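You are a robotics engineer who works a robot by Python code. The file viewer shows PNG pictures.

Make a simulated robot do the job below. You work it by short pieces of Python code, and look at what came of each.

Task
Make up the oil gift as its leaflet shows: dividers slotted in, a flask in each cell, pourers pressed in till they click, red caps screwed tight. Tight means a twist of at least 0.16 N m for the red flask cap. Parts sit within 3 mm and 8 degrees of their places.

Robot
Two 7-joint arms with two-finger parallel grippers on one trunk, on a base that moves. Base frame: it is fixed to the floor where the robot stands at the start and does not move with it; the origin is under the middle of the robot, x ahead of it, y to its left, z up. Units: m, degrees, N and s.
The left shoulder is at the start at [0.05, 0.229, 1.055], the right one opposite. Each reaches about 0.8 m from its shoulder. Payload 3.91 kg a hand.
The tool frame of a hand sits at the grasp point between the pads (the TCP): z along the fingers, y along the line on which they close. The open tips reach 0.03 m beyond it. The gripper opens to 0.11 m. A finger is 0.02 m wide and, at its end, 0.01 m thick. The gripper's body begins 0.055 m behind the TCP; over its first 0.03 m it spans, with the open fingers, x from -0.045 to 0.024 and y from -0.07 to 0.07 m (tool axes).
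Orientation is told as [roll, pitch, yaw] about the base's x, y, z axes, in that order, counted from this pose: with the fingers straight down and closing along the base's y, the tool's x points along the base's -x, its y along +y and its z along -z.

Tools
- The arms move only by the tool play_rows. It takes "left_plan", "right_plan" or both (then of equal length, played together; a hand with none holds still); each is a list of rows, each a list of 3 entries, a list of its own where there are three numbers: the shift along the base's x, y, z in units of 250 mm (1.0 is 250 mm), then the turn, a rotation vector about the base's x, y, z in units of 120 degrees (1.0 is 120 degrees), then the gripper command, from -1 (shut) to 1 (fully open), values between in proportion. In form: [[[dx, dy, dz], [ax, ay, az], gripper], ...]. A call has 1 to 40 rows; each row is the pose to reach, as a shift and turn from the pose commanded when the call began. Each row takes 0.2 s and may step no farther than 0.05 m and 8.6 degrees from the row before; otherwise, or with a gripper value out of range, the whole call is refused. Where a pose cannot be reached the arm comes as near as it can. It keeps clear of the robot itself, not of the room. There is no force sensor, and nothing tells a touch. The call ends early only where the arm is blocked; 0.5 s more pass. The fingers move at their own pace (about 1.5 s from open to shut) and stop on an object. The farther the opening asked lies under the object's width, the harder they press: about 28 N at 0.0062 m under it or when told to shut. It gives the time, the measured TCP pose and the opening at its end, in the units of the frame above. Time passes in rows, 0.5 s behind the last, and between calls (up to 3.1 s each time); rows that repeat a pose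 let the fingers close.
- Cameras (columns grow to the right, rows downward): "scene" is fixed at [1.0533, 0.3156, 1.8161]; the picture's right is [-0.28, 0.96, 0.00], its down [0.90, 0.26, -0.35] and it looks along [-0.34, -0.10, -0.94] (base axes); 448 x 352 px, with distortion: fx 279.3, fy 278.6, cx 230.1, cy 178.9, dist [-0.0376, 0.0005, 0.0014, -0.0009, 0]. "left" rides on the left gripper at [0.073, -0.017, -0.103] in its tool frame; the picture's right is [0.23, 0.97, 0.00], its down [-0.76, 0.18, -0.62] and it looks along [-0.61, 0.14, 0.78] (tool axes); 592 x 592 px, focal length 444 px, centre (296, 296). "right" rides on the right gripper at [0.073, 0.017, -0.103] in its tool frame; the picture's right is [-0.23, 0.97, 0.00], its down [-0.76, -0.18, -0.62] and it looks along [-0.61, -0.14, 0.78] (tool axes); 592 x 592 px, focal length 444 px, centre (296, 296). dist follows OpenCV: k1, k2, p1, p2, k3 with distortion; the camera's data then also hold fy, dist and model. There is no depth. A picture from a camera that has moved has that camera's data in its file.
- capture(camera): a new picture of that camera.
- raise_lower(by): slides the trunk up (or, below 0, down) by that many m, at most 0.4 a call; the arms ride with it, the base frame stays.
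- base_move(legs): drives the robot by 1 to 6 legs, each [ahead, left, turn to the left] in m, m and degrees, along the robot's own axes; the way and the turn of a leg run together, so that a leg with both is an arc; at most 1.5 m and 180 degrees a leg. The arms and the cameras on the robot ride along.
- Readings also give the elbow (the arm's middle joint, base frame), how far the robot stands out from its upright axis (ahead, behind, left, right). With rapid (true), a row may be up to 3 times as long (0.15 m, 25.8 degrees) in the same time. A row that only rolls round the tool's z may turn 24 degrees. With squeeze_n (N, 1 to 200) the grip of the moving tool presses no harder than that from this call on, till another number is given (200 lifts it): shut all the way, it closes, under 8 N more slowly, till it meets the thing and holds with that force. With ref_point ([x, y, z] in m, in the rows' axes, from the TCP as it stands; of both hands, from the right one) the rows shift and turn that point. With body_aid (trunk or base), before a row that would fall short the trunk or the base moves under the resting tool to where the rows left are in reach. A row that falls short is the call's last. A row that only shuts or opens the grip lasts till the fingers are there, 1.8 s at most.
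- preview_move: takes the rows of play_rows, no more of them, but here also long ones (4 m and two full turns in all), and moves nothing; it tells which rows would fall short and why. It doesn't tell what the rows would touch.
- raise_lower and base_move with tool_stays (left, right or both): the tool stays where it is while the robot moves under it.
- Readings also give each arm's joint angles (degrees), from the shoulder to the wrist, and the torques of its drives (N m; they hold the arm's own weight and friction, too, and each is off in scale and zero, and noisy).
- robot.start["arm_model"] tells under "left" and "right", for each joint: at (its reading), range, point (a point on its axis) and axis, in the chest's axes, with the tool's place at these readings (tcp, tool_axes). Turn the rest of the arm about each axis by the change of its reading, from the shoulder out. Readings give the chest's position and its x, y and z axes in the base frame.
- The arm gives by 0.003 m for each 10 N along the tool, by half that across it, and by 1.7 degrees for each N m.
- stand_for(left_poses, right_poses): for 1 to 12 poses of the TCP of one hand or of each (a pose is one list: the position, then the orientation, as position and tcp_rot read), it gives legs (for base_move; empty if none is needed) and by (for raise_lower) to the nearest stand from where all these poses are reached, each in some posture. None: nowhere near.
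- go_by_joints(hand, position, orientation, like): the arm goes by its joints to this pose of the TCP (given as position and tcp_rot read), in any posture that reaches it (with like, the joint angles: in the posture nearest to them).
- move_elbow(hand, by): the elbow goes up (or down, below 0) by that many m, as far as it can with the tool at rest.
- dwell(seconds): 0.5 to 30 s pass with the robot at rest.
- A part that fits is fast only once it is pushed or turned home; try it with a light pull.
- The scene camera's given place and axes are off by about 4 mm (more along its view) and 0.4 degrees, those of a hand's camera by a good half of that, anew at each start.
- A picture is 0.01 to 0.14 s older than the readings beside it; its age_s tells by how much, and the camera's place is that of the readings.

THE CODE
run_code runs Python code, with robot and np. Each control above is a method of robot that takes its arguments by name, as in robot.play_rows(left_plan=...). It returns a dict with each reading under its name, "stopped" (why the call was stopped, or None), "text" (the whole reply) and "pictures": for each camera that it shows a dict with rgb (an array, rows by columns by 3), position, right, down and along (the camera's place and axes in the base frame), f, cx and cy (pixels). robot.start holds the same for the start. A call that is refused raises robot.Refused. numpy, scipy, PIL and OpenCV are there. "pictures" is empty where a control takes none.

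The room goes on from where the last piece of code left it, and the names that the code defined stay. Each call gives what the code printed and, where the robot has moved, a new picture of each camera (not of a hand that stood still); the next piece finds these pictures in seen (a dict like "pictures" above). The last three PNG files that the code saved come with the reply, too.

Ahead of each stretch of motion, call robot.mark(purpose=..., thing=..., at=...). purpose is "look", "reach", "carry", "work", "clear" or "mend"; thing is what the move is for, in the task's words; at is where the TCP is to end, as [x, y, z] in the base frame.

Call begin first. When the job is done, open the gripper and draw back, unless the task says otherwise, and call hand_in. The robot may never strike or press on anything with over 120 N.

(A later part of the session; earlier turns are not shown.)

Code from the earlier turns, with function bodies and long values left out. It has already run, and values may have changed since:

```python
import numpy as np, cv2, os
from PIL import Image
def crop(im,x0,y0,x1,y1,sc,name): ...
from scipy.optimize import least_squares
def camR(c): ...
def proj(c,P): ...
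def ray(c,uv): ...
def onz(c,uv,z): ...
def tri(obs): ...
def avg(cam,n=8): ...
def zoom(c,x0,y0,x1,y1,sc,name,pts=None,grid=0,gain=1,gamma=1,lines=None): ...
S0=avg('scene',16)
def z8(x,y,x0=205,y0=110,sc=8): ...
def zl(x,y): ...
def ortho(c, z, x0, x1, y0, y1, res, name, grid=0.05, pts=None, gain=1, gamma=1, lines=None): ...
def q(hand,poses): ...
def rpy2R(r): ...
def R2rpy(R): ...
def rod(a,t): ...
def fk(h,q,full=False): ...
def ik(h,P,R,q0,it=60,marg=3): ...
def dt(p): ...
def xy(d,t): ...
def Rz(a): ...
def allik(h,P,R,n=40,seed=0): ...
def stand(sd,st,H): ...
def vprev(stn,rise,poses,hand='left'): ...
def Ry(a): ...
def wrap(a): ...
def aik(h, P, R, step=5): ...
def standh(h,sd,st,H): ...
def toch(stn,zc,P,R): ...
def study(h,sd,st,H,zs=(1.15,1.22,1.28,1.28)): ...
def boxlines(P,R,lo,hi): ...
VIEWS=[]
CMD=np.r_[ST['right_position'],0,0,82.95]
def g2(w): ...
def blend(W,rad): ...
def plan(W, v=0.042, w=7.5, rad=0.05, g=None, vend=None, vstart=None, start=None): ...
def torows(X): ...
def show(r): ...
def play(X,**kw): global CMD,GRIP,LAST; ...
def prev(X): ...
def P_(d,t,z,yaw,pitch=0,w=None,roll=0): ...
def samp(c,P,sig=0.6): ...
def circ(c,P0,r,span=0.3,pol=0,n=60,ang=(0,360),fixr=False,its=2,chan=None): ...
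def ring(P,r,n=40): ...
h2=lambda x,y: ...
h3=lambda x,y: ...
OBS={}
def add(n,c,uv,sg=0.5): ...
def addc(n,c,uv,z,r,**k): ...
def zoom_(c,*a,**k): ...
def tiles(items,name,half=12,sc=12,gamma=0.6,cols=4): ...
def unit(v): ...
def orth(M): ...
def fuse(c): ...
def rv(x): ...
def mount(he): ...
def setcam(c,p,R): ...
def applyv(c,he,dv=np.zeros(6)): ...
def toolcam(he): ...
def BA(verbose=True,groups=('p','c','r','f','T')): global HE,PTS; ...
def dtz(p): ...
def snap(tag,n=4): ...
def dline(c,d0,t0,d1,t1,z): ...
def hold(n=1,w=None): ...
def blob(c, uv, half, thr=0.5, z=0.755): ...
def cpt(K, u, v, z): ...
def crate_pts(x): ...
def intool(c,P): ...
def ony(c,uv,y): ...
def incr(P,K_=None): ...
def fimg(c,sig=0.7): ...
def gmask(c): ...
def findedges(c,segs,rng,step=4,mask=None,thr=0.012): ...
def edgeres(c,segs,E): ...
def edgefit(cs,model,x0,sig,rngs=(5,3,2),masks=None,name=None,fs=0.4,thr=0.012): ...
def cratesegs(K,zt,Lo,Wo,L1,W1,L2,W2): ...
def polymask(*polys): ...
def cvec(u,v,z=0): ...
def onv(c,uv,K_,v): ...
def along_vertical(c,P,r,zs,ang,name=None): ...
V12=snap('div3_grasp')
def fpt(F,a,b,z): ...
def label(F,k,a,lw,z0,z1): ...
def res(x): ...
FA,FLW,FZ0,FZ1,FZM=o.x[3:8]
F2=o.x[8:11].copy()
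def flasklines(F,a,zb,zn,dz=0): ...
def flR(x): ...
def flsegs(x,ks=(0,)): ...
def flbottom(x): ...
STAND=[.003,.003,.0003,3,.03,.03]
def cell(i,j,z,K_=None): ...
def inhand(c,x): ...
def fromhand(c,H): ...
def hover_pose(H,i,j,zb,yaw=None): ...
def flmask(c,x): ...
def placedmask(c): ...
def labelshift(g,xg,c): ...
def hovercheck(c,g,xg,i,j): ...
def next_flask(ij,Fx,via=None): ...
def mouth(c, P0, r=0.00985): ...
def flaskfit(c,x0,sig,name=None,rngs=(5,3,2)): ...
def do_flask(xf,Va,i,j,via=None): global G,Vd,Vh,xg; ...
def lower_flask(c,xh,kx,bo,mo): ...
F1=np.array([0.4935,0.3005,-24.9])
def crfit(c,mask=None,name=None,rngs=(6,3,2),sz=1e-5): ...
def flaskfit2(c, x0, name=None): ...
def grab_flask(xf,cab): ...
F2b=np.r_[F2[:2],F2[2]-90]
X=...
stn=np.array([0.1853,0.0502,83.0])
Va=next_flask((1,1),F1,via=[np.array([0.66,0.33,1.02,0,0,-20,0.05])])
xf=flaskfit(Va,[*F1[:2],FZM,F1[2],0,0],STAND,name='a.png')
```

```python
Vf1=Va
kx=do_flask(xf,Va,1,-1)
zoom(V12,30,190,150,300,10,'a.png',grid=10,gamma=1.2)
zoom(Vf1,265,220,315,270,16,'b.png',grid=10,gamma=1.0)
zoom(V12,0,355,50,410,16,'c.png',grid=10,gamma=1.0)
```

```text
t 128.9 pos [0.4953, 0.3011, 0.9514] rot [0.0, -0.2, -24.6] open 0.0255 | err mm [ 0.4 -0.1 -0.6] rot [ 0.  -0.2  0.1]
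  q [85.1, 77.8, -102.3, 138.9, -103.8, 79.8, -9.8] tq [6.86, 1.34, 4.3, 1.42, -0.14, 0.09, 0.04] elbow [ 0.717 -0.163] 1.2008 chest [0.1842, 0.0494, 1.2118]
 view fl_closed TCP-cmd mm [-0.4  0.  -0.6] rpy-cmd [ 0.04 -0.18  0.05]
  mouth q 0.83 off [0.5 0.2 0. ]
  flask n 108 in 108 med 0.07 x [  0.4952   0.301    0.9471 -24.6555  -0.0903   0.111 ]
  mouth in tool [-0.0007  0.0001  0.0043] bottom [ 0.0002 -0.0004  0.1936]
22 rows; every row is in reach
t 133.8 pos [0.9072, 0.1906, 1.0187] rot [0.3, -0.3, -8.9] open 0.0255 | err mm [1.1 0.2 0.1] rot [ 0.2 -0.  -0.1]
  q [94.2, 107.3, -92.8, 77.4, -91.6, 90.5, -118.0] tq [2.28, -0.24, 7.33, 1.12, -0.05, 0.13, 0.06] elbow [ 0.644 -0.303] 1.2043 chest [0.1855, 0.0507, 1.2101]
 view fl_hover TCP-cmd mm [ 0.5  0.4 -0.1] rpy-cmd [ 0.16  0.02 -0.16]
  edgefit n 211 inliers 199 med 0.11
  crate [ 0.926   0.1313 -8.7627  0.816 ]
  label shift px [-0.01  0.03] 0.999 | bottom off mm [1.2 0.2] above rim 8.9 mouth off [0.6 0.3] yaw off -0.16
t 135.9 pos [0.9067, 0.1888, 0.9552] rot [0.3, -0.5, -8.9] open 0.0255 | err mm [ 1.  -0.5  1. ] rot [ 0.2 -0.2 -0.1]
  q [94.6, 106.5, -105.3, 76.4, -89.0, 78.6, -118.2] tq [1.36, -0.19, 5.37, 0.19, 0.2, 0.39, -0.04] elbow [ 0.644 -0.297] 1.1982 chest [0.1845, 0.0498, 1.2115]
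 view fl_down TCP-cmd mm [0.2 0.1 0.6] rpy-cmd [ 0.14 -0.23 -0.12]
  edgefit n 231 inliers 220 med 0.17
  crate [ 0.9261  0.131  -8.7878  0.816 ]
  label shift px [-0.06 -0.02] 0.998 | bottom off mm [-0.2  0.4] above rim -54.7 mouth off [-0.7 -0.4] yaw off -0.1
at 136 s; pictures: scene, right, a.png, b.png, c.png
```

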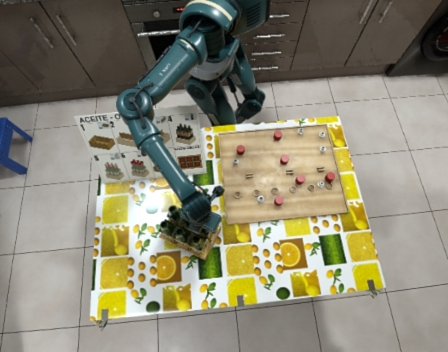

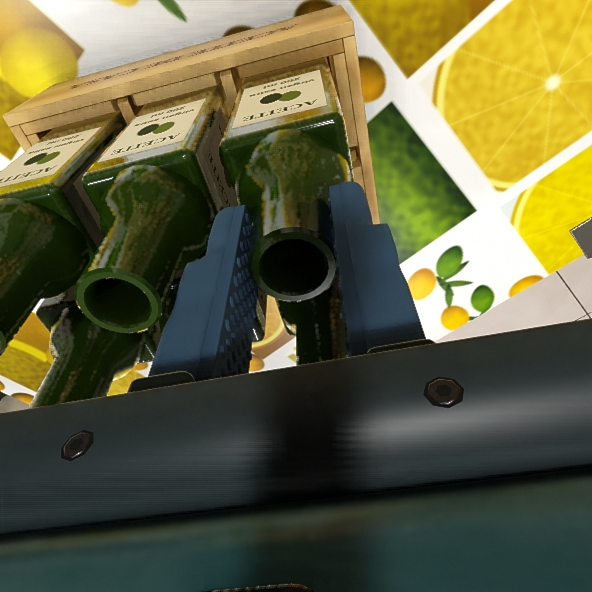

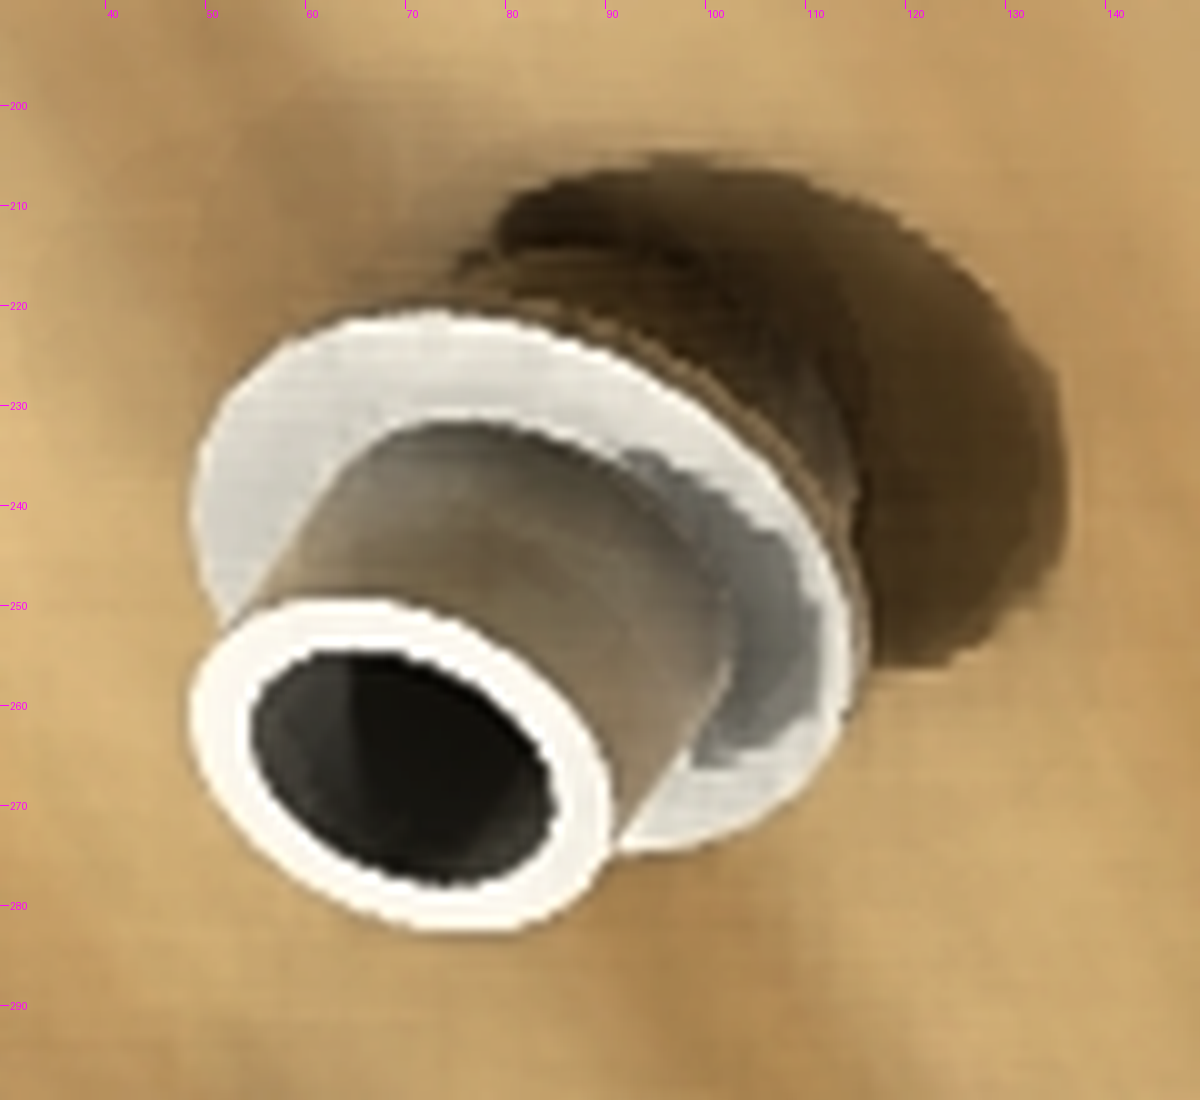

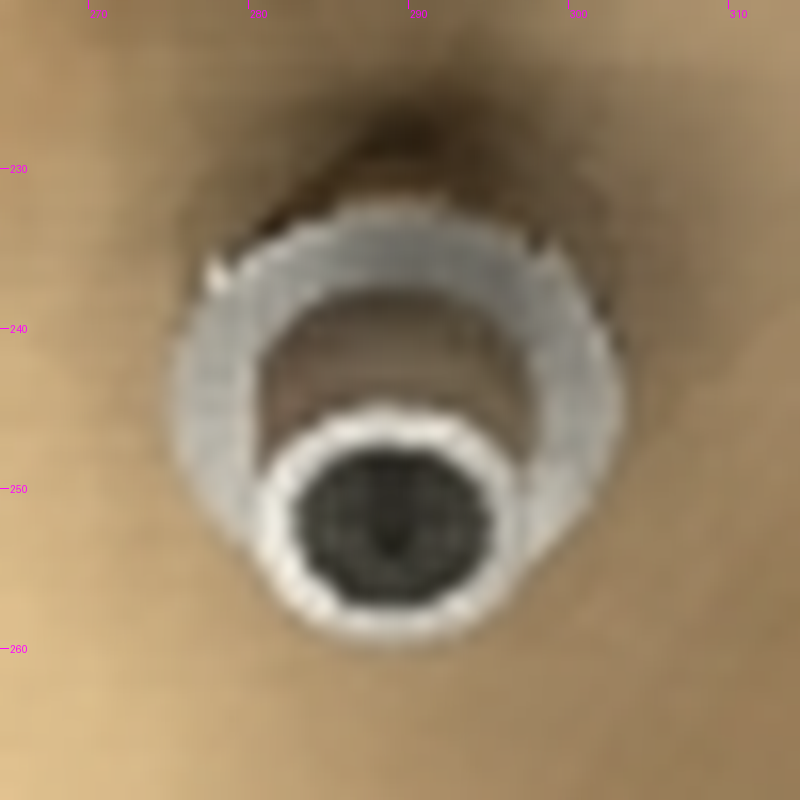

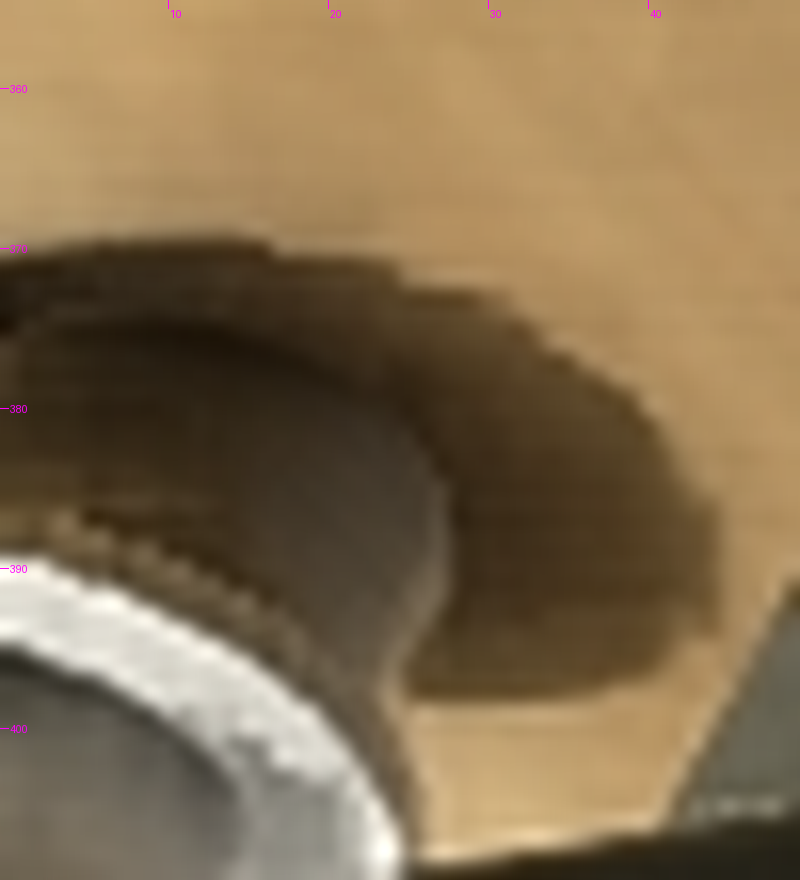

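```python
c=V12;Pt,r,qv=circ(c,onz(c,(69.7,266.5),0.7847),0.0051,pol=1);print(Pt,r,qv)
print(circ(c,Pt,0.0072,span=0.12,pol=-1))
az=np.degrees(np.arctan2(*(c['position']-Pt)[[1,0]]))
for z in (0.770,0.772,0.774,0.776):
    P,r,qv=circ(c,np.r_[Pt[:2],z],0.0118,span=0.15,pol=-1,ang=(az-130,az+130));print(z,((P-Pt)*1000).round(2),r,qv)
addc('p4',Vf1,(289,252),0.7847,0.0051,pol=1);addc('p5',Vf1,(498.5,266),0.7847,0.0051,pol=1)
addc('c6',Vf1,(574,214),0.791,0.0157,span=0.15,ang=(-90,60));addc('c6',S0,z8(593,716),0.79,0.0155,span=0.4)
addc('c2',Vf1,(250,204),0.791,0.0157,span=0.15);addc('c3',Vf1,(466,31),0.791,0.0157,span=0.15)
BA(False)
for n in sorted(PTS):
    if n[0] in 'pc': print(n,PTS[n],len(OBS[n]))
zoom(c,30,190,150,300,10,'a.png',grid=10,gamma=0.8,lines=[proj(c,ring(np.r_[Pt[:2],z],r)) for z,r in ((0.7847,.0072),(0.773,.0118),(0.773,.0075),(0.758,.009))])
```

```text
[0.442  0.547  0.7847] 0.0052584140590801465 1.0
(array([0.442 , 0.547 , 0.7847]), np.float64(0.00746551085254307), 1.0)
0.77 [ -1.18  -1.87 -14.7 ] 0.012607642427317559 0.9166666666666666
0.772 [ -0.24  -0.46 -12.7 ] 0.012440531180736463 0.9166666666666666
0.774 [  0.7    0.95 -10.7 ] 0.012269289850820335 0.9333333333333333
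0.776 [ 1.66  2.37 -8.7 ] 0.012109120096931342 0.9166666666666666
p4 fl_above r 5.15 q 0.97 shift [0.1 0.5]
p5 fl_above r 5.16 q 0.85 shift [-0.6 -0. ]
c6 fl_above r 17.07 q 0.43 shift [3.4 1.8]
c6 scene r 16.17 q 0.25 shift [0.4 0.1]
c2 fl_above r 15.47 q 0.82 shift [-0.3  0.6]
c3 fl_above r 15.68 q 0.87 shift [ 2.2 -1.1]
HE [-2.76  0.34  2.36 -0.05 -0.   -0.02] +- [0.34 0.22 0.76 0.06 0.07 0.07] fing [ 9.76  1.06 29.58]
c1 [0.4333 0.352  0.7907] 4
c2 [0.5417 0.2185 0.7907] 5
c3 [0.5359 0.4029 0.7907] 4
c4 [0.6034 0.4814 0.7907] 3
c5 [0.5609 0.5945 0.7907] 2
c6 [0.7097 0.4175 0.7907] 2
p1 [0.3833 0.4418 0.7844] 3
p2 [0.3755 0.5332 0.7844] 2
p3 [0.4416 0.5468 0.7845] 3
p4 [0.5985 0.2125 0.7844] 3
p5 [0.7231 0.3486 0.7844] 4
p6 [0.6002 0.5652 0.7844] 2
at 136 s; pictures: a.png
```

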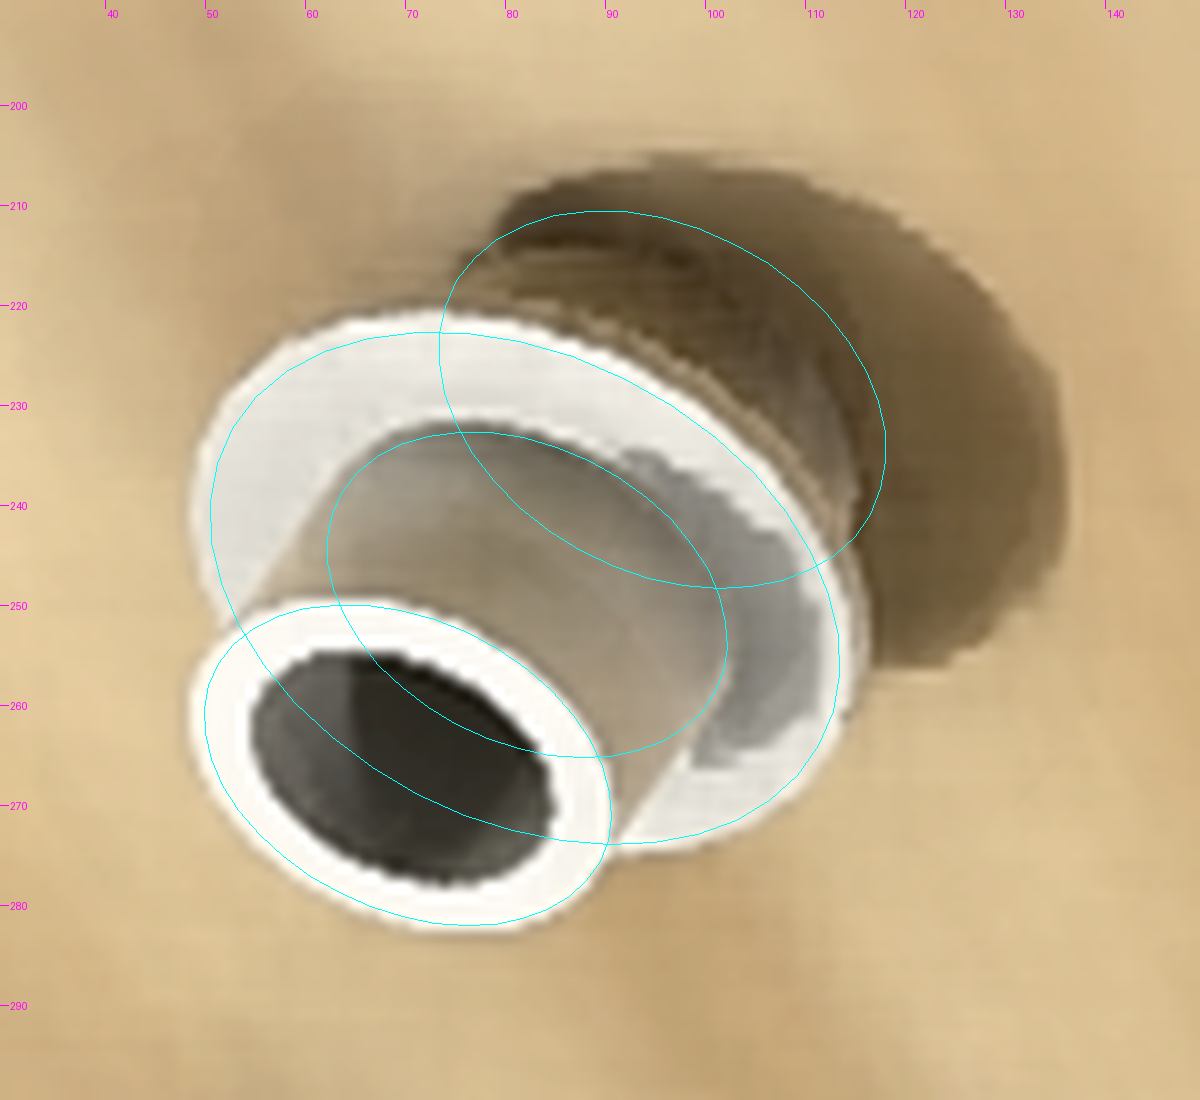

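```python
lf=[z8(70,171,65,95),z8(1060,72,65,95),z8(1128,620,65,95),z8(313,706,65,95)]
def lpts(x):
    d0,t0,t1,d1,z1,a=x;n=np.array([np.cos(np.radians(a)),np.sin(np.radians(a))]);t=np.array([-n[1],n[0]])
    return np.array([[*(d1*n+t0*t),z1],[*(d1*n+t1*t),z1],[*(d0*n+t1*t),0.754],[*(d0*n+t0*t),0.754]])
o=least_squares(lambda x:(proj(S0,lpts(x))-lf).ravel(),[.68,-.55,-.14,.53,1.02,22]);LF=lpts(o.x);print(o.x,o.fun.round(1),LF)
uu,vv=np.meshgrid(np.linspace(0,1,40),np.linspace(0,1,30));LFP=LF[0]+uu.reshape(-1,1)*(LF[1]-LF[0])+vv.reshape(-1,1)*(LF[3]-LF[0])
def segd(a,b,P):
    t=np.clip((P-a)@(b-a)/((b-a)@(b-a)),0,1);return np.linalg.norm(P-a-t[:,None]*(b-a),axis=1).min()
def clear(P,zc=1.21,sw=(-100,-90,-80,-70,-60)):
    A=aik('right',*toch(stn,zc,P,rpy2R([0,0,-30])),10);M=Rz(stn[2]);S=M@[0.05,-0.229,0]+[stn[0],stn[1],zc];W=np.array(P)+[0,0,.19];out=[]
    for s_ in sw:
        a=A[np.abs(A[:,7]-s_)<1]
        if len(a): E=M@a[0,8:11]+[stn[0],stn[1],zc];out.append((s_,round(E[2],3),round(segd(S,E,LFP),3),round(segd(E,W,LFP),3)))
    return [tuple(map(float,o)) for o in out]
for n in ('p4','c2','c1'): print(n,clear(np.r_[PTS[n][:2],0.80]),'\n  ',clear(np.r_[PTS[n][:2],0.80],1.26))
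downs=[v for v in VIEWS if v['tag']=='fl_down'];hov=[v for v in VIEWS if v['tag']=='fl_hover']
K=np.array([0.9257,0.1313,-8.75])
for c in downs[2:]+hov[3:]:
    for i in (-1,0,1):
        for j in (-1,1):
            P0=cell(i,j,0.9505);uv=proj(c,P0)[0]
            if 40<uv[0]<200 and 40<uv[1]<320:
                P,r,qv=circ(c,P0,0.00985,span=0.25,pol=1,its=3);print(c['tag'],i,j,uv.round(),((incr(P)-incr(P0))*1000).round(1),round(r*1000,2),qv)
```

```text
[ 0.6598 -0.5688 -0.1505  0.5127  1.018  22.1064] [ 0.  -0.1 -0.4  0.1  0.6  0.1 -0.1 -0.1] [[ 0.6891 -0.334   1.018 ]
 [ 0.5317  0.0535  1.018 ]
 [ 0.6679  0.1089  0.754 ]
 [ 0.8253 -0.2787  0.754 ]]
p4 [(-100.0, 1.061, 0.072, 0.073), (-90.0, 1.093, 0.112, 0.102), (-80.0, 1.126, 0.144, 0.119), (-70.0, 1.158, 0.167, 0.132)] 
   [(-100.0, 1.09, 0.09, 0.085), (-90.0, 1.118, 0.132, 0.106), (-80.0, 1.146, 0.168, 0.122), (-70.0, 1.173, 0.195, 0.135), (-60.0, 1.199, 0.214, 0.145)]
c2 [(-100.0, 1.062, 0.088, 0.072), (-90.0, 1.092, 0.122, 0.092), (-80.0, 1.123, 0.148, 0.111), (-70.0, 1.152, 0.167, 0.127), (-60.0, 1.18, 0.182, 0.139)] 
   [(-100.0, 1.092, 0.107, 0.076), (-90.0, 1.117, 0.145, 0.096), (-80.0, 1.143, 0.175, 0.114), (-70.0, 1.168, 0.197, 0.13), (-60.0, 1.192, 0.213, 0.142)]
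c1 [(-100.0, 1.061, 0.137, 0.18), (-90.0, 1.095, 0.16, 0.21), (-80.0, 1.129, 0.18, 0.236), (-70.0, 1.162, 0.196, 0.257), (-60.0, 1.192, 0.209, 0.274)] 
   [(-100.0, 1.09, 0.163, 0.184), (-90.0, 1.12, 0.189, 0.213), (-80.0, 1.149, 0.211, 0.239), (-70.0, 1.178, 0.23, 0.261), (-60.0, 1.204, 0.245, 0.278)]
fl_down -1 1 [122. 300.] [-2.1  1.3  0. ] 11.17 0.6
fl_down -1 -1 [122. 286.] [-1.7  1.8  0. ] 10.1 0.85
fl_down 0 1 [121. 302.] [-1.4 -0.   0. ] 11.57 0.5666666666666667
fl_down 0 -1 [119. 301.] [-1.   0.8  0. ] 9.94 0.8166666666666668
fl_hover -1 1 [ 44. 231.] [-0.8 -0.7  0. ] 9.77 0.9
fl_hover 0 -1 [94. 58.] [-0.6  0.1  0. ] 9.87 1.0
fl_hover 0 1 [162. 203.] [-1.2  0.   0. ] 10.84 0.6166666666666667
fl_hover -1 -1 [ 43. 231.] [-1.7  1.2  0. ] 9.91 0.8333333333333334
fl_hover 0 -1 [162. 204.] [-1.2  0.9  0. ] 9.93 0.9666666666666667
at 136 s; pictures: none, as the robot has not moved
```

```python
PSI=-30;ZM=0.9512
def exitvia(P,z=1.015):
    # point clear of the crate's flasks on the way to/from tray point P
    a=cell(1,-1,0)[:2];d=unit(np.array(P[:2])-a);return np.r_[a+d*0.085,z]
def elbowok(r):
    M=Rz(stn[2]);S=M@[0.05,-0.229,0]+np.array(r['chest position']);E=np.array(r['right_elbow']);W=np.array(r['right_position'])+[0,0,.19]
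    print('  leaflet clearance (axis)',round(segd(S,E,LFP),3),round(segd(E,W,LFP),3))
def topcirc(c,P0,r=0.0052):
    P,rr,qv=circ(c,P0,r,span=0.45,pol=1,its=3);return P,rr,qv
def pick_pourer(n,w0):
    P=PTS[n];robot.mark(purpose='reach',thing='pourer',at=[float(P[0]),float(P[1]),0.803])
    o=[0,0,PSI];V=exitvia(P)
    X=plan([np.r_[CMD[:2],1.02,CMD[3:],w0],np.r_[V,o,0.028],np.r_[P[:2],0.86,o,0.028],np.r_[P[:2],0.8042,o,0.028]],rad=[0.025,0.06,0.035],vstart=0.008,vend=0.005);prev(X)
    r=play(X);elbowok(r);c=snap('po_open');Pm,rr,qv=topcirc(c,P);t=intool(c,Pm);print('  pourer in tool',(t*1000).round(1),round(rr*1000,2),qv)
    assert abs(t[0])<0.003 and abs(t[1])<0.003 and qv>0.7
    play(hold(3,0));g=snap('po_closed');Pm,rr,qv=topcirc(g,Pm);t=intool(g,Pm);print('  held',(t*1000).round(1),round(rr*1000,2),qv)
    return g,t
next_flask((1,-1),None)
G,tp=pick_pourer('p5',0.036)
zoom(G,220,130,370,300,6,'a.png',grid=10,gamma=0.8,lines=[proj(G,ring(G['tP']+G['tR']@tp+[0,0,dz],r)) for dz,r in ((0,.0052),(-0.012,.0125))])
```

```text
t 136.7 pos [0.9064, 0.1889, 0.9553] rot [0.3, -0.3, -8.9] open 0.0354 | err mm [ 0.7 -0.4 -0.9] rot [ 0.2 -0.  -0.1]
  q [94.5, 106.4, -105.2, 76.2, -88.8, 78.8, -118.3] tq [1.53, -0.23, 5.42, 0.04, -0.07, 0.12, 0.09] elbow [ 0.644 -0.297] 1.1982 chest [0.1845, 0.0498, 1.2114]
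15 rows; every row is in reach
t 140.1 pos [0.7238, 0.3479, 0.8028] rot [-0.1, -0.3, -30.2] open 0.028 | err mm [ 0.7 -0.7 -1.4] rot [-0.1 -0.3 -0.2]
  q [75.0, 77.1, -114.6, 87.8, -92.7, 50.9, -54.3] tq [8.08, 3.72, 4.4, -0.04, -0.01, -0.02, 0.0] elbow [ 0.713 -0.162] 1.1833 chest [0.1854, 0.0492, 1.2145]
  leaflet clearance (axis) 0.188 0.254
 view po_open TCP-cmd mm [-0.1 -0.7 -1.1] rpy-cmd [-0.03 -0.31 -0.19]
  pourer in tool [ 0.1  0.4 18.6] 5.36 1.0
t 141.0 pos [0.7239, 0.349, 0.8031] rot [-0.1, -0.3, -30.2] open 0.0143 | err mm [ 0.8  0.4 -1.1] rot [-0.1 -0.3 -0.2]
  q [75.1, 77.2, -114.5, 87.9, -92.8, 51.0, -54.3] tq [8.42, 4.04, 4.58, 0.38, -0.07, 0.13, 0.0] elbow [ 0.716 -0.165] 1.1837 chest [0.1854, 0.0491, 1.2145]
 view po_closed TCP-cmd mm [-0.1  0.3 -0.2] rpy-cmd [-0.04 -0.31 -0.17]
  held [ 0.1  0.1 19.5] 5.35 1.0
at 141 s; pictures: scene, right, a.png
```

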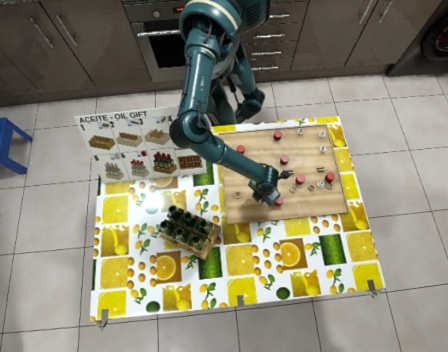

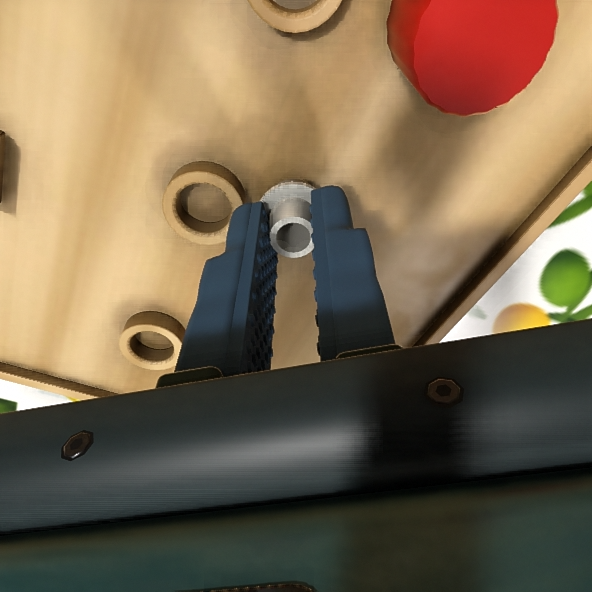

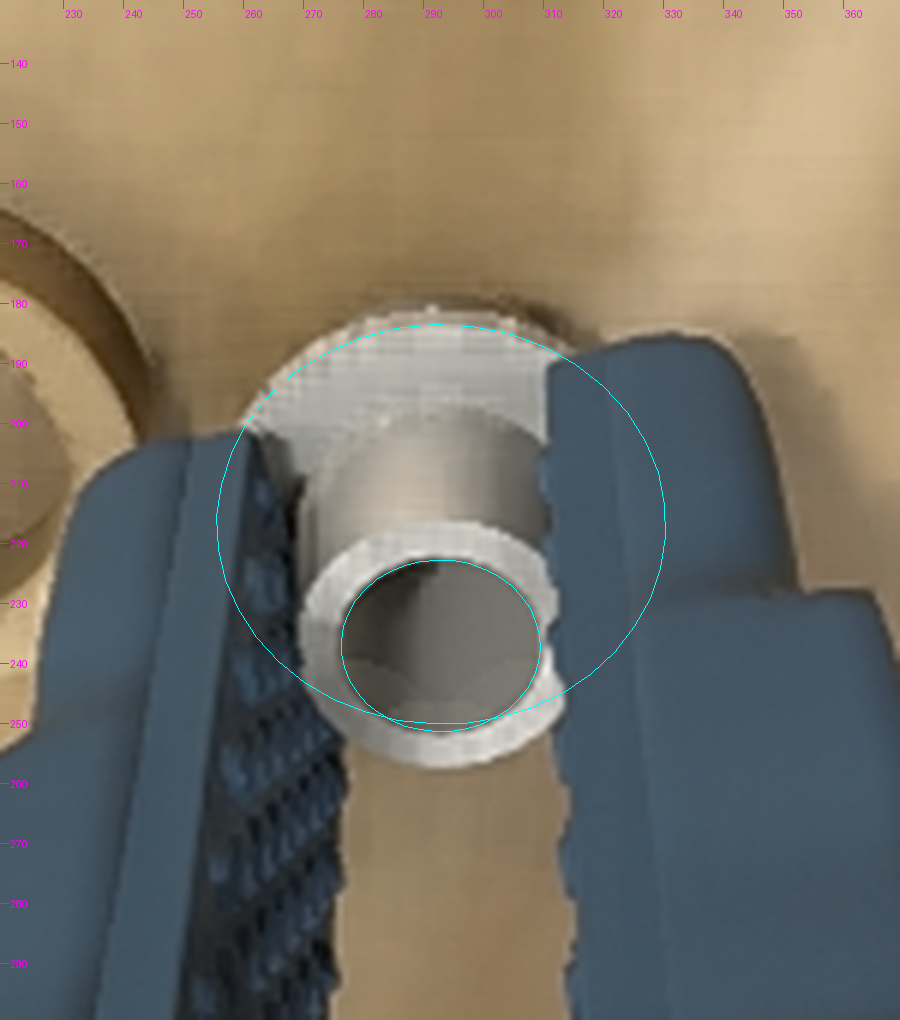

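```python
def mouth_arc(c,P0,half=75,r=0.00985,show=None):
    az=np.degrees(np.arctan2(*(c['position']-P0)[[1,0]]));best=None
    a=np.radians(az+np.linspace(-half,half,40));U=np.c_[np.cos(a),np.sin(a),0*a]
    g=np.arange(-.0035,.00351,.0001);DX,DY=np.meshgrid(g,g);C=P0+np.c_[DX.ravel(),DY.ravel(),0*DX.ravel()]
    I=lambda rr:samp(c,C[:,None,:]+U[None]*rr)
    sc=np.clip((I(r+.0003)-I(r-.0003)).mean(2),-.1,.1).mean(1)+0.5*np.clip(np.linalg.norm(I(.0129+.0003)-I(.0129-.0003),axis=2)/1.7,0,.05).mean(1)
    P=C[sc.argmax()]
    if show: 
        u,v=proj(c,P)[0].astype(int);zoom(c,u-70,v-60,u+70,v+110,5,show,gamma=0.55,lines=[proj(c,P+U*r),proj(c,P+U*.0129)])
    return P,float(sc.max())
def carry_pourer(i,j,tp):
    M=cell(i,j,ZM);o=[0,0,PSI];T=M-rpy2R(o)@[tp[0],tp[1],0];T[2]=1.010
    robot.mark(purpose='carry',thing='pourer',at=[float(T[0]),float(T[1]),0.984])
    V=exitvia(CMD[:2],1.03)
    X=plan([np.r_[CMD[:2],0.86,o],np.r_[V,o],np.r_[T[:2],1.03,o],np.r_[T,o]],rad=[0.035,0.06,0.015],vstart=0.008,vend=0.005);prev(X);play(X)
    c=snap('po_hover');Pp,rr,qv=topcirc(c,c['tP']+c['tR']@tp);t=intool(c,Pp);print('  held',(t*1000).round(1),round(rr*1000,2),qv)
    Pm,sc=mouth_arc(c,M,show='a.png');plug=c['tP']+c['tR']@(t+[0,0,0.0265]);print('  mouth off nominal',((Pm-M)*1000).round(1),round(sc,3),'mouth-plug',((Pm-plug)*1000).round(1))
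    return c,Pm,plug,t
Vh,Pm,plug,t=carry_pourer(-1,1,tp)
```

```text
17 rows; every row is in reach
t 144.8 pos [0.9434, 0.0721, 1.0091] rot [0.2, 0.0, -30.1] open 0.0143 | err mm [-1.3 -0.2 -0.9] rot [ 0.2  0.  -0.1]
  q [98.3, 116.9, -94.6, 68.9, -94.5, 91.1, -114.8] tq [-1.32, -1.48, 5.2, 0.26, 0.02, 0.11, 0.03] elbow [ 0.606 -0.337] 1.1912 chest [0.1854, 0.0491, 1.2146]
 view po_hover TCP-cmd mm [-1.4  0.2 -0.5] rpy-cmd [ 0.24 -0.02 -0.15]
  held [-0.   0.1 19.5] 5.36 0.9833333333333333
  mouth off nominal [-1.9 -0.1  0. ] 0.123 mouth-plug [ -0.6  -0.3 -12.3]
at 145 s; pictures: scene, right, a.png
```

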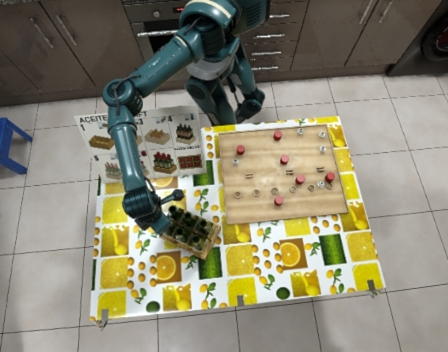

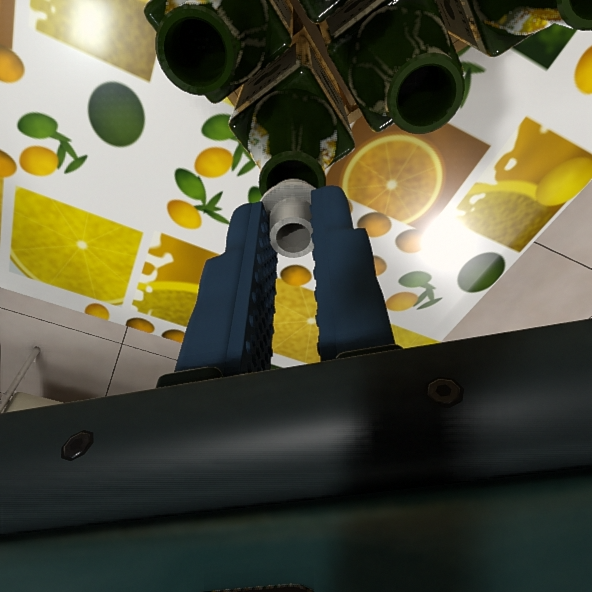

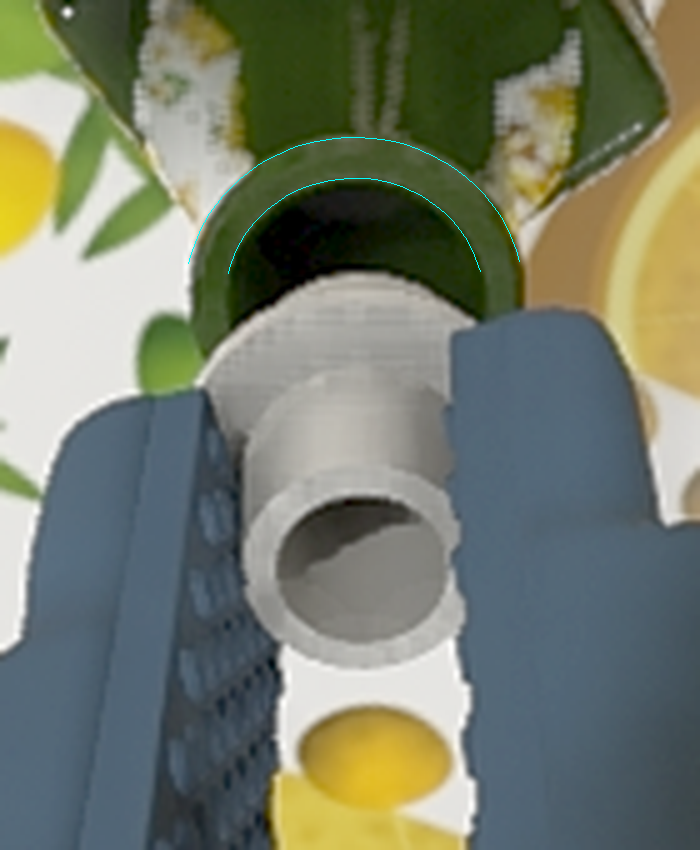

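```python
def press_pourer(Pm,plug,t,over=0.010):
    zs=ZM+t[2]+0.014
    A=CMD.copy();A[:2]+=(Pm-plug)[:2];A[2]-=0.007;B=A.copy();B[2]=zs-over
    robot.mark(purpose='work',thing='pourer',at=[float(B[0]),float(B[1]),float(zs)])
    play(plan([A,B],v=0.005,rad=0.002,vstart=0.003,vend=0.002));c=snap('po_press')
    Pp,rr,qv=topcirc(c,c['tP']+c['tR']@t);t2=intool(c,Pp);print('  held',(t2*1000).round(1),round(rr*1000,2),qv,'| seat z',round(zs,4),'now',c['tP'][2].round(4),'force ~',round((c['tP'][2]-CMD[2])/0.0003))
    return c,zs
Vp,zs=press_pourer(Pm,plug,t)
def side(cs,name,box=(225,120,365,270),sc=4,gamma=0.55):
    Is=[zoom(c,*box,sc,'/tmp/t.bmp',gamma=gamma,grid=10) for c in cs];O=Image.new('RGB',(sum(i.width for i in Is),Is[0].height));x=0
    for i in Is: O.paste(i,(x,0));x+=i.width
    O.save(name)
side([Vh,Vp],'a.png',sc=5)
```

```text
t 146.7 pos [0.9428, 0.0718, 0.9858] rot [0.6, -0.4, -30.2] open 0.0146 | err mm [-1.2 -0.2 11.1] rot [ 0.6 -0.4 -0.2]
  q [99.1, 116.9, -99.4, 68.6, -93.5, 86.8, -114.8] tq [-2.57, -0.98, -1.31, 1.23, 0.66, 0.02, 0.04] elbow [ 0.606 -0.334] 1.1897 chest [0.1827, 0.0497, 1.2098]
 view po_press TCP-cmd mm [-1.8  0.1 10.9] rpy-cmd [ 0.52 -0.43 -0.17]
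  held [-0.5  0.1 19.5] 5.42 0.95 | seat z 0.9847 now 0.9856 force ~ 36
at 147 s; pictures: scene, right, a.png
```

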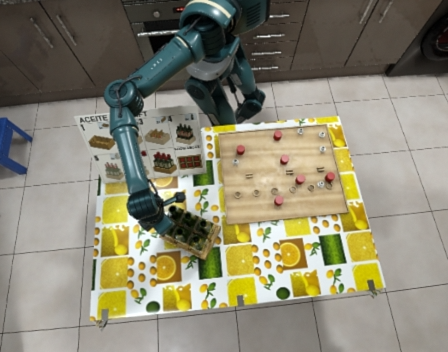

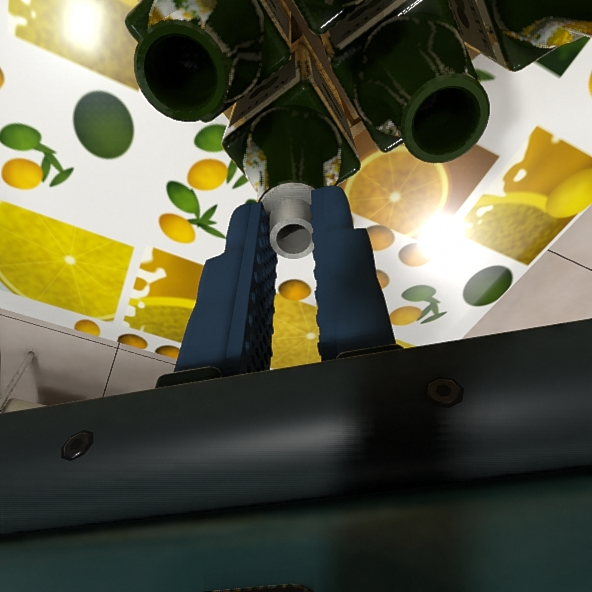

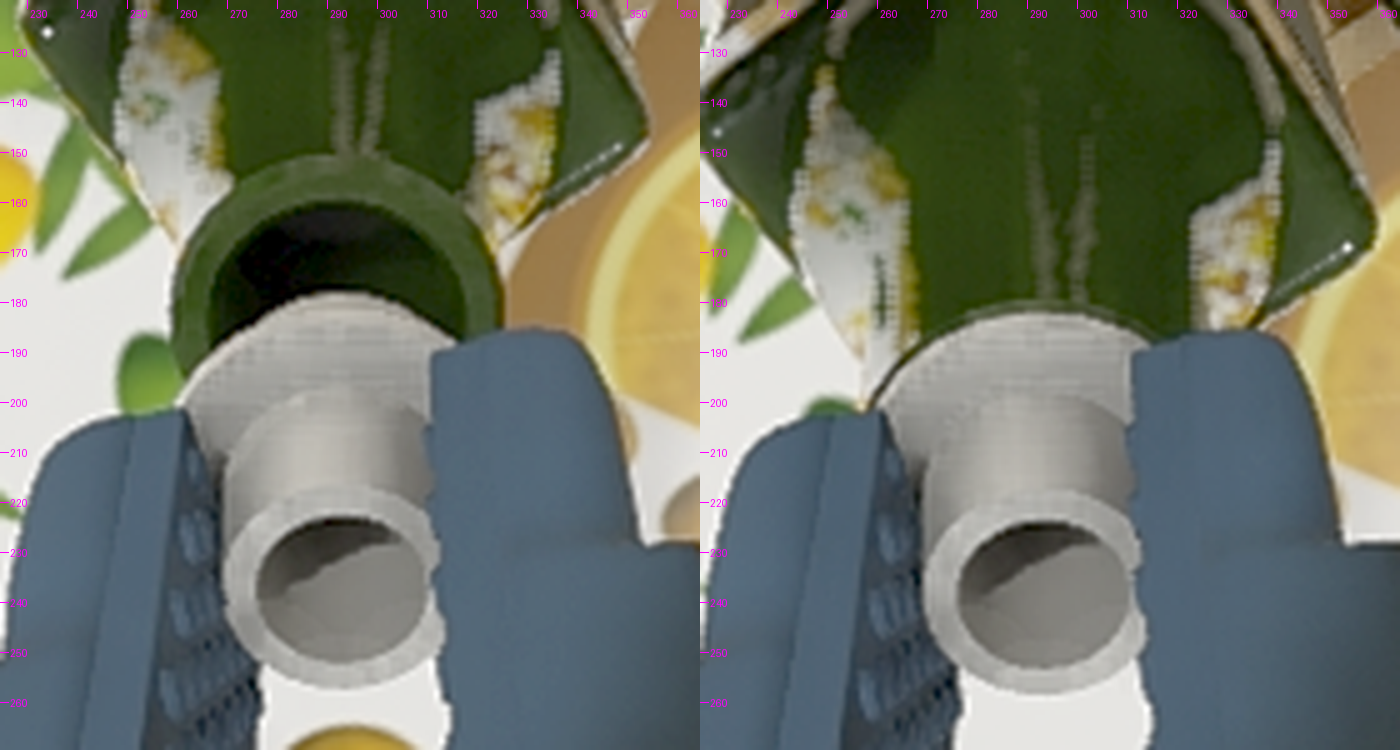

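```python
def pull(zs,dz=0.005):
    A=CMD.copy();A[2]=zs+dz
    play(plan([A],v=0.005,vstart=0.005,vend=0.002));c=snap('po_pull');return c
Vq=pull(zs)
side([Vp,Vq],'a.png',box=(215,60,375,270),sc=4)
```

```text
t 147.9 pos [0.9438, 0.0717, 0.9863] rot [0.2, -0.1, -30.1] open 0.0145 | err mm [-0.2 -0.3 -3.4] rot [ 0.2 -0.1 -0.1]
  q [98.2, 117.0, -98.1, 68.8, -93.2, 87.7, -114.8] tq [-1.72, -2.68, 6.9, 0.47, -0.14, 0.09, 0.08] elbow [ 0.603 -0.335] 1.1881 chest [0.1844, 0.0511, 1.2097]
 view po_pull TCP-cmd mm [-0.5 -0.6 -2.1] rpy-cmd [ 0.19 -0.11 -0.15]
at 148 s; pictures: scene, a.png
```

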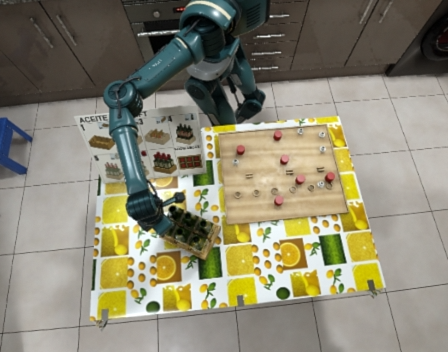

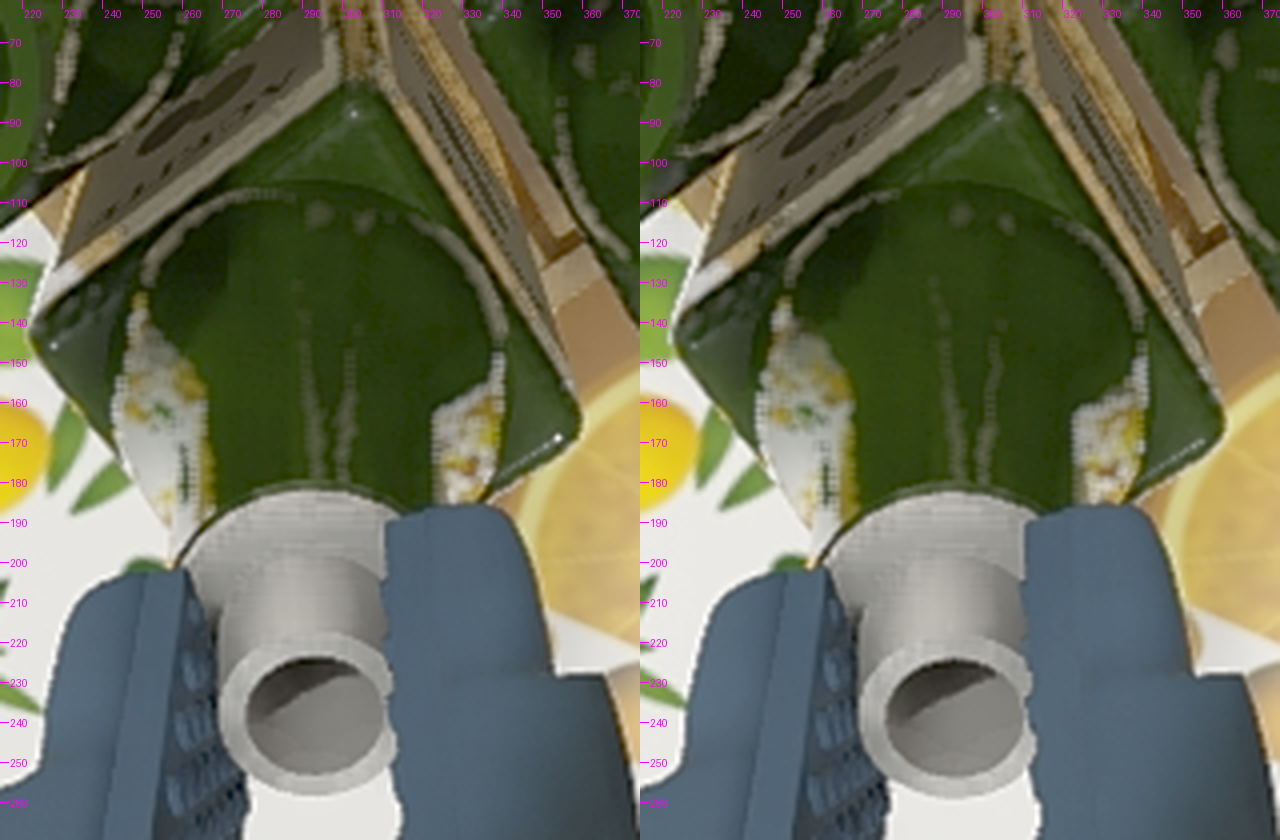

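```python
def lipgap(c):
    a=np.sqrt(c['rgb'][165:195,286:299].astype(float).mean(1)/255);g=a.mean(1);d=np.gradient(g);k=int(d.argmax())
    return 165+k+0.5*(d[k-1]-d[k+1])/(d[k-1]-2*d[k]+d[k+1]),(g*100).round().astype(int)[8:22]
print(lipgap(Vp),lipgap(Vq),lipgap(Vh))
def release_pourer(zs):
    robot.mark(purpose='clear',thing='pourer',at=[float(CMD[0]),float(CMD[1]),1.02])
    A=np.r_[CMD,0];A[2]=zs+0.002;B=A.copy();B[2]=zs-0.0005;C=B.copy();C[6]=0.03
    play([A,B,C,C])
MOUTH={}
def do_pourer(n,i,j):
    global G,tp,Vh,Vp,Vq,zs,t
    G,tp=pick_pourer(n,0.03);assert 0.012<G['open']<0.016
    Vh,Pm,plug,t=carry_pourer(i,j,tp);assert np.linalg.norm((Pm-plug)[:2])<0.004 and np.linalg.norm(t-tp)<0.001
    MOUTH[i,j]=Pm
    Vp,zs=press_pourer(Pm,plug,t)
    assert Vp['tP'][2]-zs<0.0022
    Vq=pull(zs,0.006);print(lipgap(Vp),lipgap(Vq));side([Vh,Vp,Vq],'b.png',box=(225,70,365,270),sc=3)
MOUTH[-1,1]=Pm;Vq1=Vq
release_pourer(zs)
do_pourer('p6',-1,-1)
```

```text
(np.float64(182.17905739050516), array([24, 23, 23, 24, 25, 24, 24, 35, 32, 44, 71, 69, 69, 70])) (np.float64(182.78209623106056), array([25, 25, 23, 25, 26, 24, 23, 31, 34, 36, 60, 72, 70, 73])) (np.float64(178.10913045427395), array([ 7,  8,  9,  8,  3, 32, 63, 69, 67, 75, 74, 73, 70, 67]))
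t 148.9 pos [0.9441, 0.0724, 0.9841] rot [0.1, 0.0, -30.0] open 0.0304 | err mm [ 0.1  0.4 -0.1] rot [0.1 0.  0. ]
  q [98.3, 116.8, -98.9, 68.5, -92.9, 87.1, -114.9] tq [-1.44, -1.28, 5.33, 0.68, -0.04, 0.08, 0.03] elbow [ 0.607 -0.335] 1.1891 chest [0.1839, 0.0511, 1.2099]
22 rows; every row is in reach
t 153.8 pos [0.5998, 0.5651, 0.8048] rot [0.3, -0.1, -30.0] open 0.0292 | err mm [-0.4 -0.1  0.6] rot [ 0.3 -0.1  0. ]
  q [73.9, 36.3, -106.1, 50.7, -84.0, 61.8, -52.0] tq [16.06, 2.9, 3.8, -0.4, -0.14, -0.04, 0.02] elbow [0.683 0.047] 1.1323 chest [0.1854, 0.0496, 1.211]
  leaflet clearance (axis) 0.197 0.284
 view po_open TCP-cmd mm [-0.7  0.4  0.8] rpy-cmd [ 0.28 -0.13 -0.11]
  pourer in tool [-0.5  0.1 20.6] 5.42 1.0
t 154.9 pos [0.5999, 0.5652, 0.8048] rot [0.3, -0.1, -30.0] open 0.0141 | err mm [-0.3 -0.   0.6] rot [ 0.3 -0.1  0. ]
  q [73.9, 36.3, -106.1, 50.7, -84.0, 61.8, -52.0] tq [15.78, 2.98, 3.84, -0.71, -0.07, 0.08, 0.0] elbow [0.683 0.047] 1.1323 chest [0.1854, 0.0496, 1.211]
 view po_closed TCP-cmd mm [-0.6  0.5  0.8] rpy-cmd [ 0.29 -0.13 -0.11]
  held [-0.5  0.  20.6] 5.4 0.9666666666666667
21 rows; every row is in reach
t 159.6 pos [0.8895, 0.0823, 1.0101] rot [-0.1, 0.0, -30.1] open 0.0141 | err mm [0.  1.2 0.1] rot [-0.1  0.  -0.1]
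  q [100.7, 124.5, -94.8, 86.7, -96.3, 93.8, -104.7] tq [-2.16, -1.69, 6.1, 0.94, -0.03, 0.08, -0.01] elbow [ 0.57  -0.356] 1.1799 chest [0.1859, 0.0498, 1.214]
 view po_hover TCP-cmd mm [-0.7  0.6  0.4] rpy-cmd [-0.11 -0.04 -0.12]
  held [-0.5 -0.  20.6] 5.42 0.95
  mouth off nominal [ 0.6 -0.4  0. ] 0.123 mouth-plug [  1.3  -0.9 -12.1]
t 161.7 pos [0.891, 0.0816, 0.9851] rot [0.3, -0.4, -30.3] open 0.0142 | err mm [0.2 1.4 9.3] rot [ 0.3 -0.4 -0.3]
  q [102.2, 124.6, -99.7, 85.6, -97.0, 89.6, -105.3] tq [-4.22, -0.57, -1.83, 1.07, 0.15, -0.3, 0.01] elbow [ 0.574 -0.354] 1.1754 chest [0.1826, 0.0487, 1.2136]
 view po_press TCP-cmd mm [-0.5  1.3  9.6] rpy-cmd [ 0.33 -0.33 -0.23]
  held [-0.7 -0.  20.6] 5.44 0.9833333333333333 | seat z 0.9858 now 0.9854 force ~ 32
t 162.9 pos [0.8909, 0.08, 0.9905] rot [-0.2, 0.0, -30.1] open 0.0144 | err mm [ 0.1 -0.2 -1.3] rot [-0.2  0.  -0.1]
  q [101.2, 124.5, -98.1, 85.8, -96.4, 90.8, -105.3] tq [-2.68, -2.17, 7.73, 0.92, 0.06, 0.26, -0.02] elbow [ 0.57  -0.356] 1.1788 chest [0.1845, 0.0505, 1.2111]
 view po_pull TCP-cmd mm [-0.2 -0.1 -1.5] rpy-cmd [-0.13  0.02 -0.03]
(np.float64(181.21045181286755), array([54, 54, 54, 54, 54, 56, 40, 30, 47, 81, 80, 78, 72, 70])) (np.float64(182.16662614743635), array([55, 55, 56, 56, 55, 54, 55, 39, 31, 50, 82, 80, 78, 75]))
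at 163 s; pictures: scene, right, a.png, b.png
```

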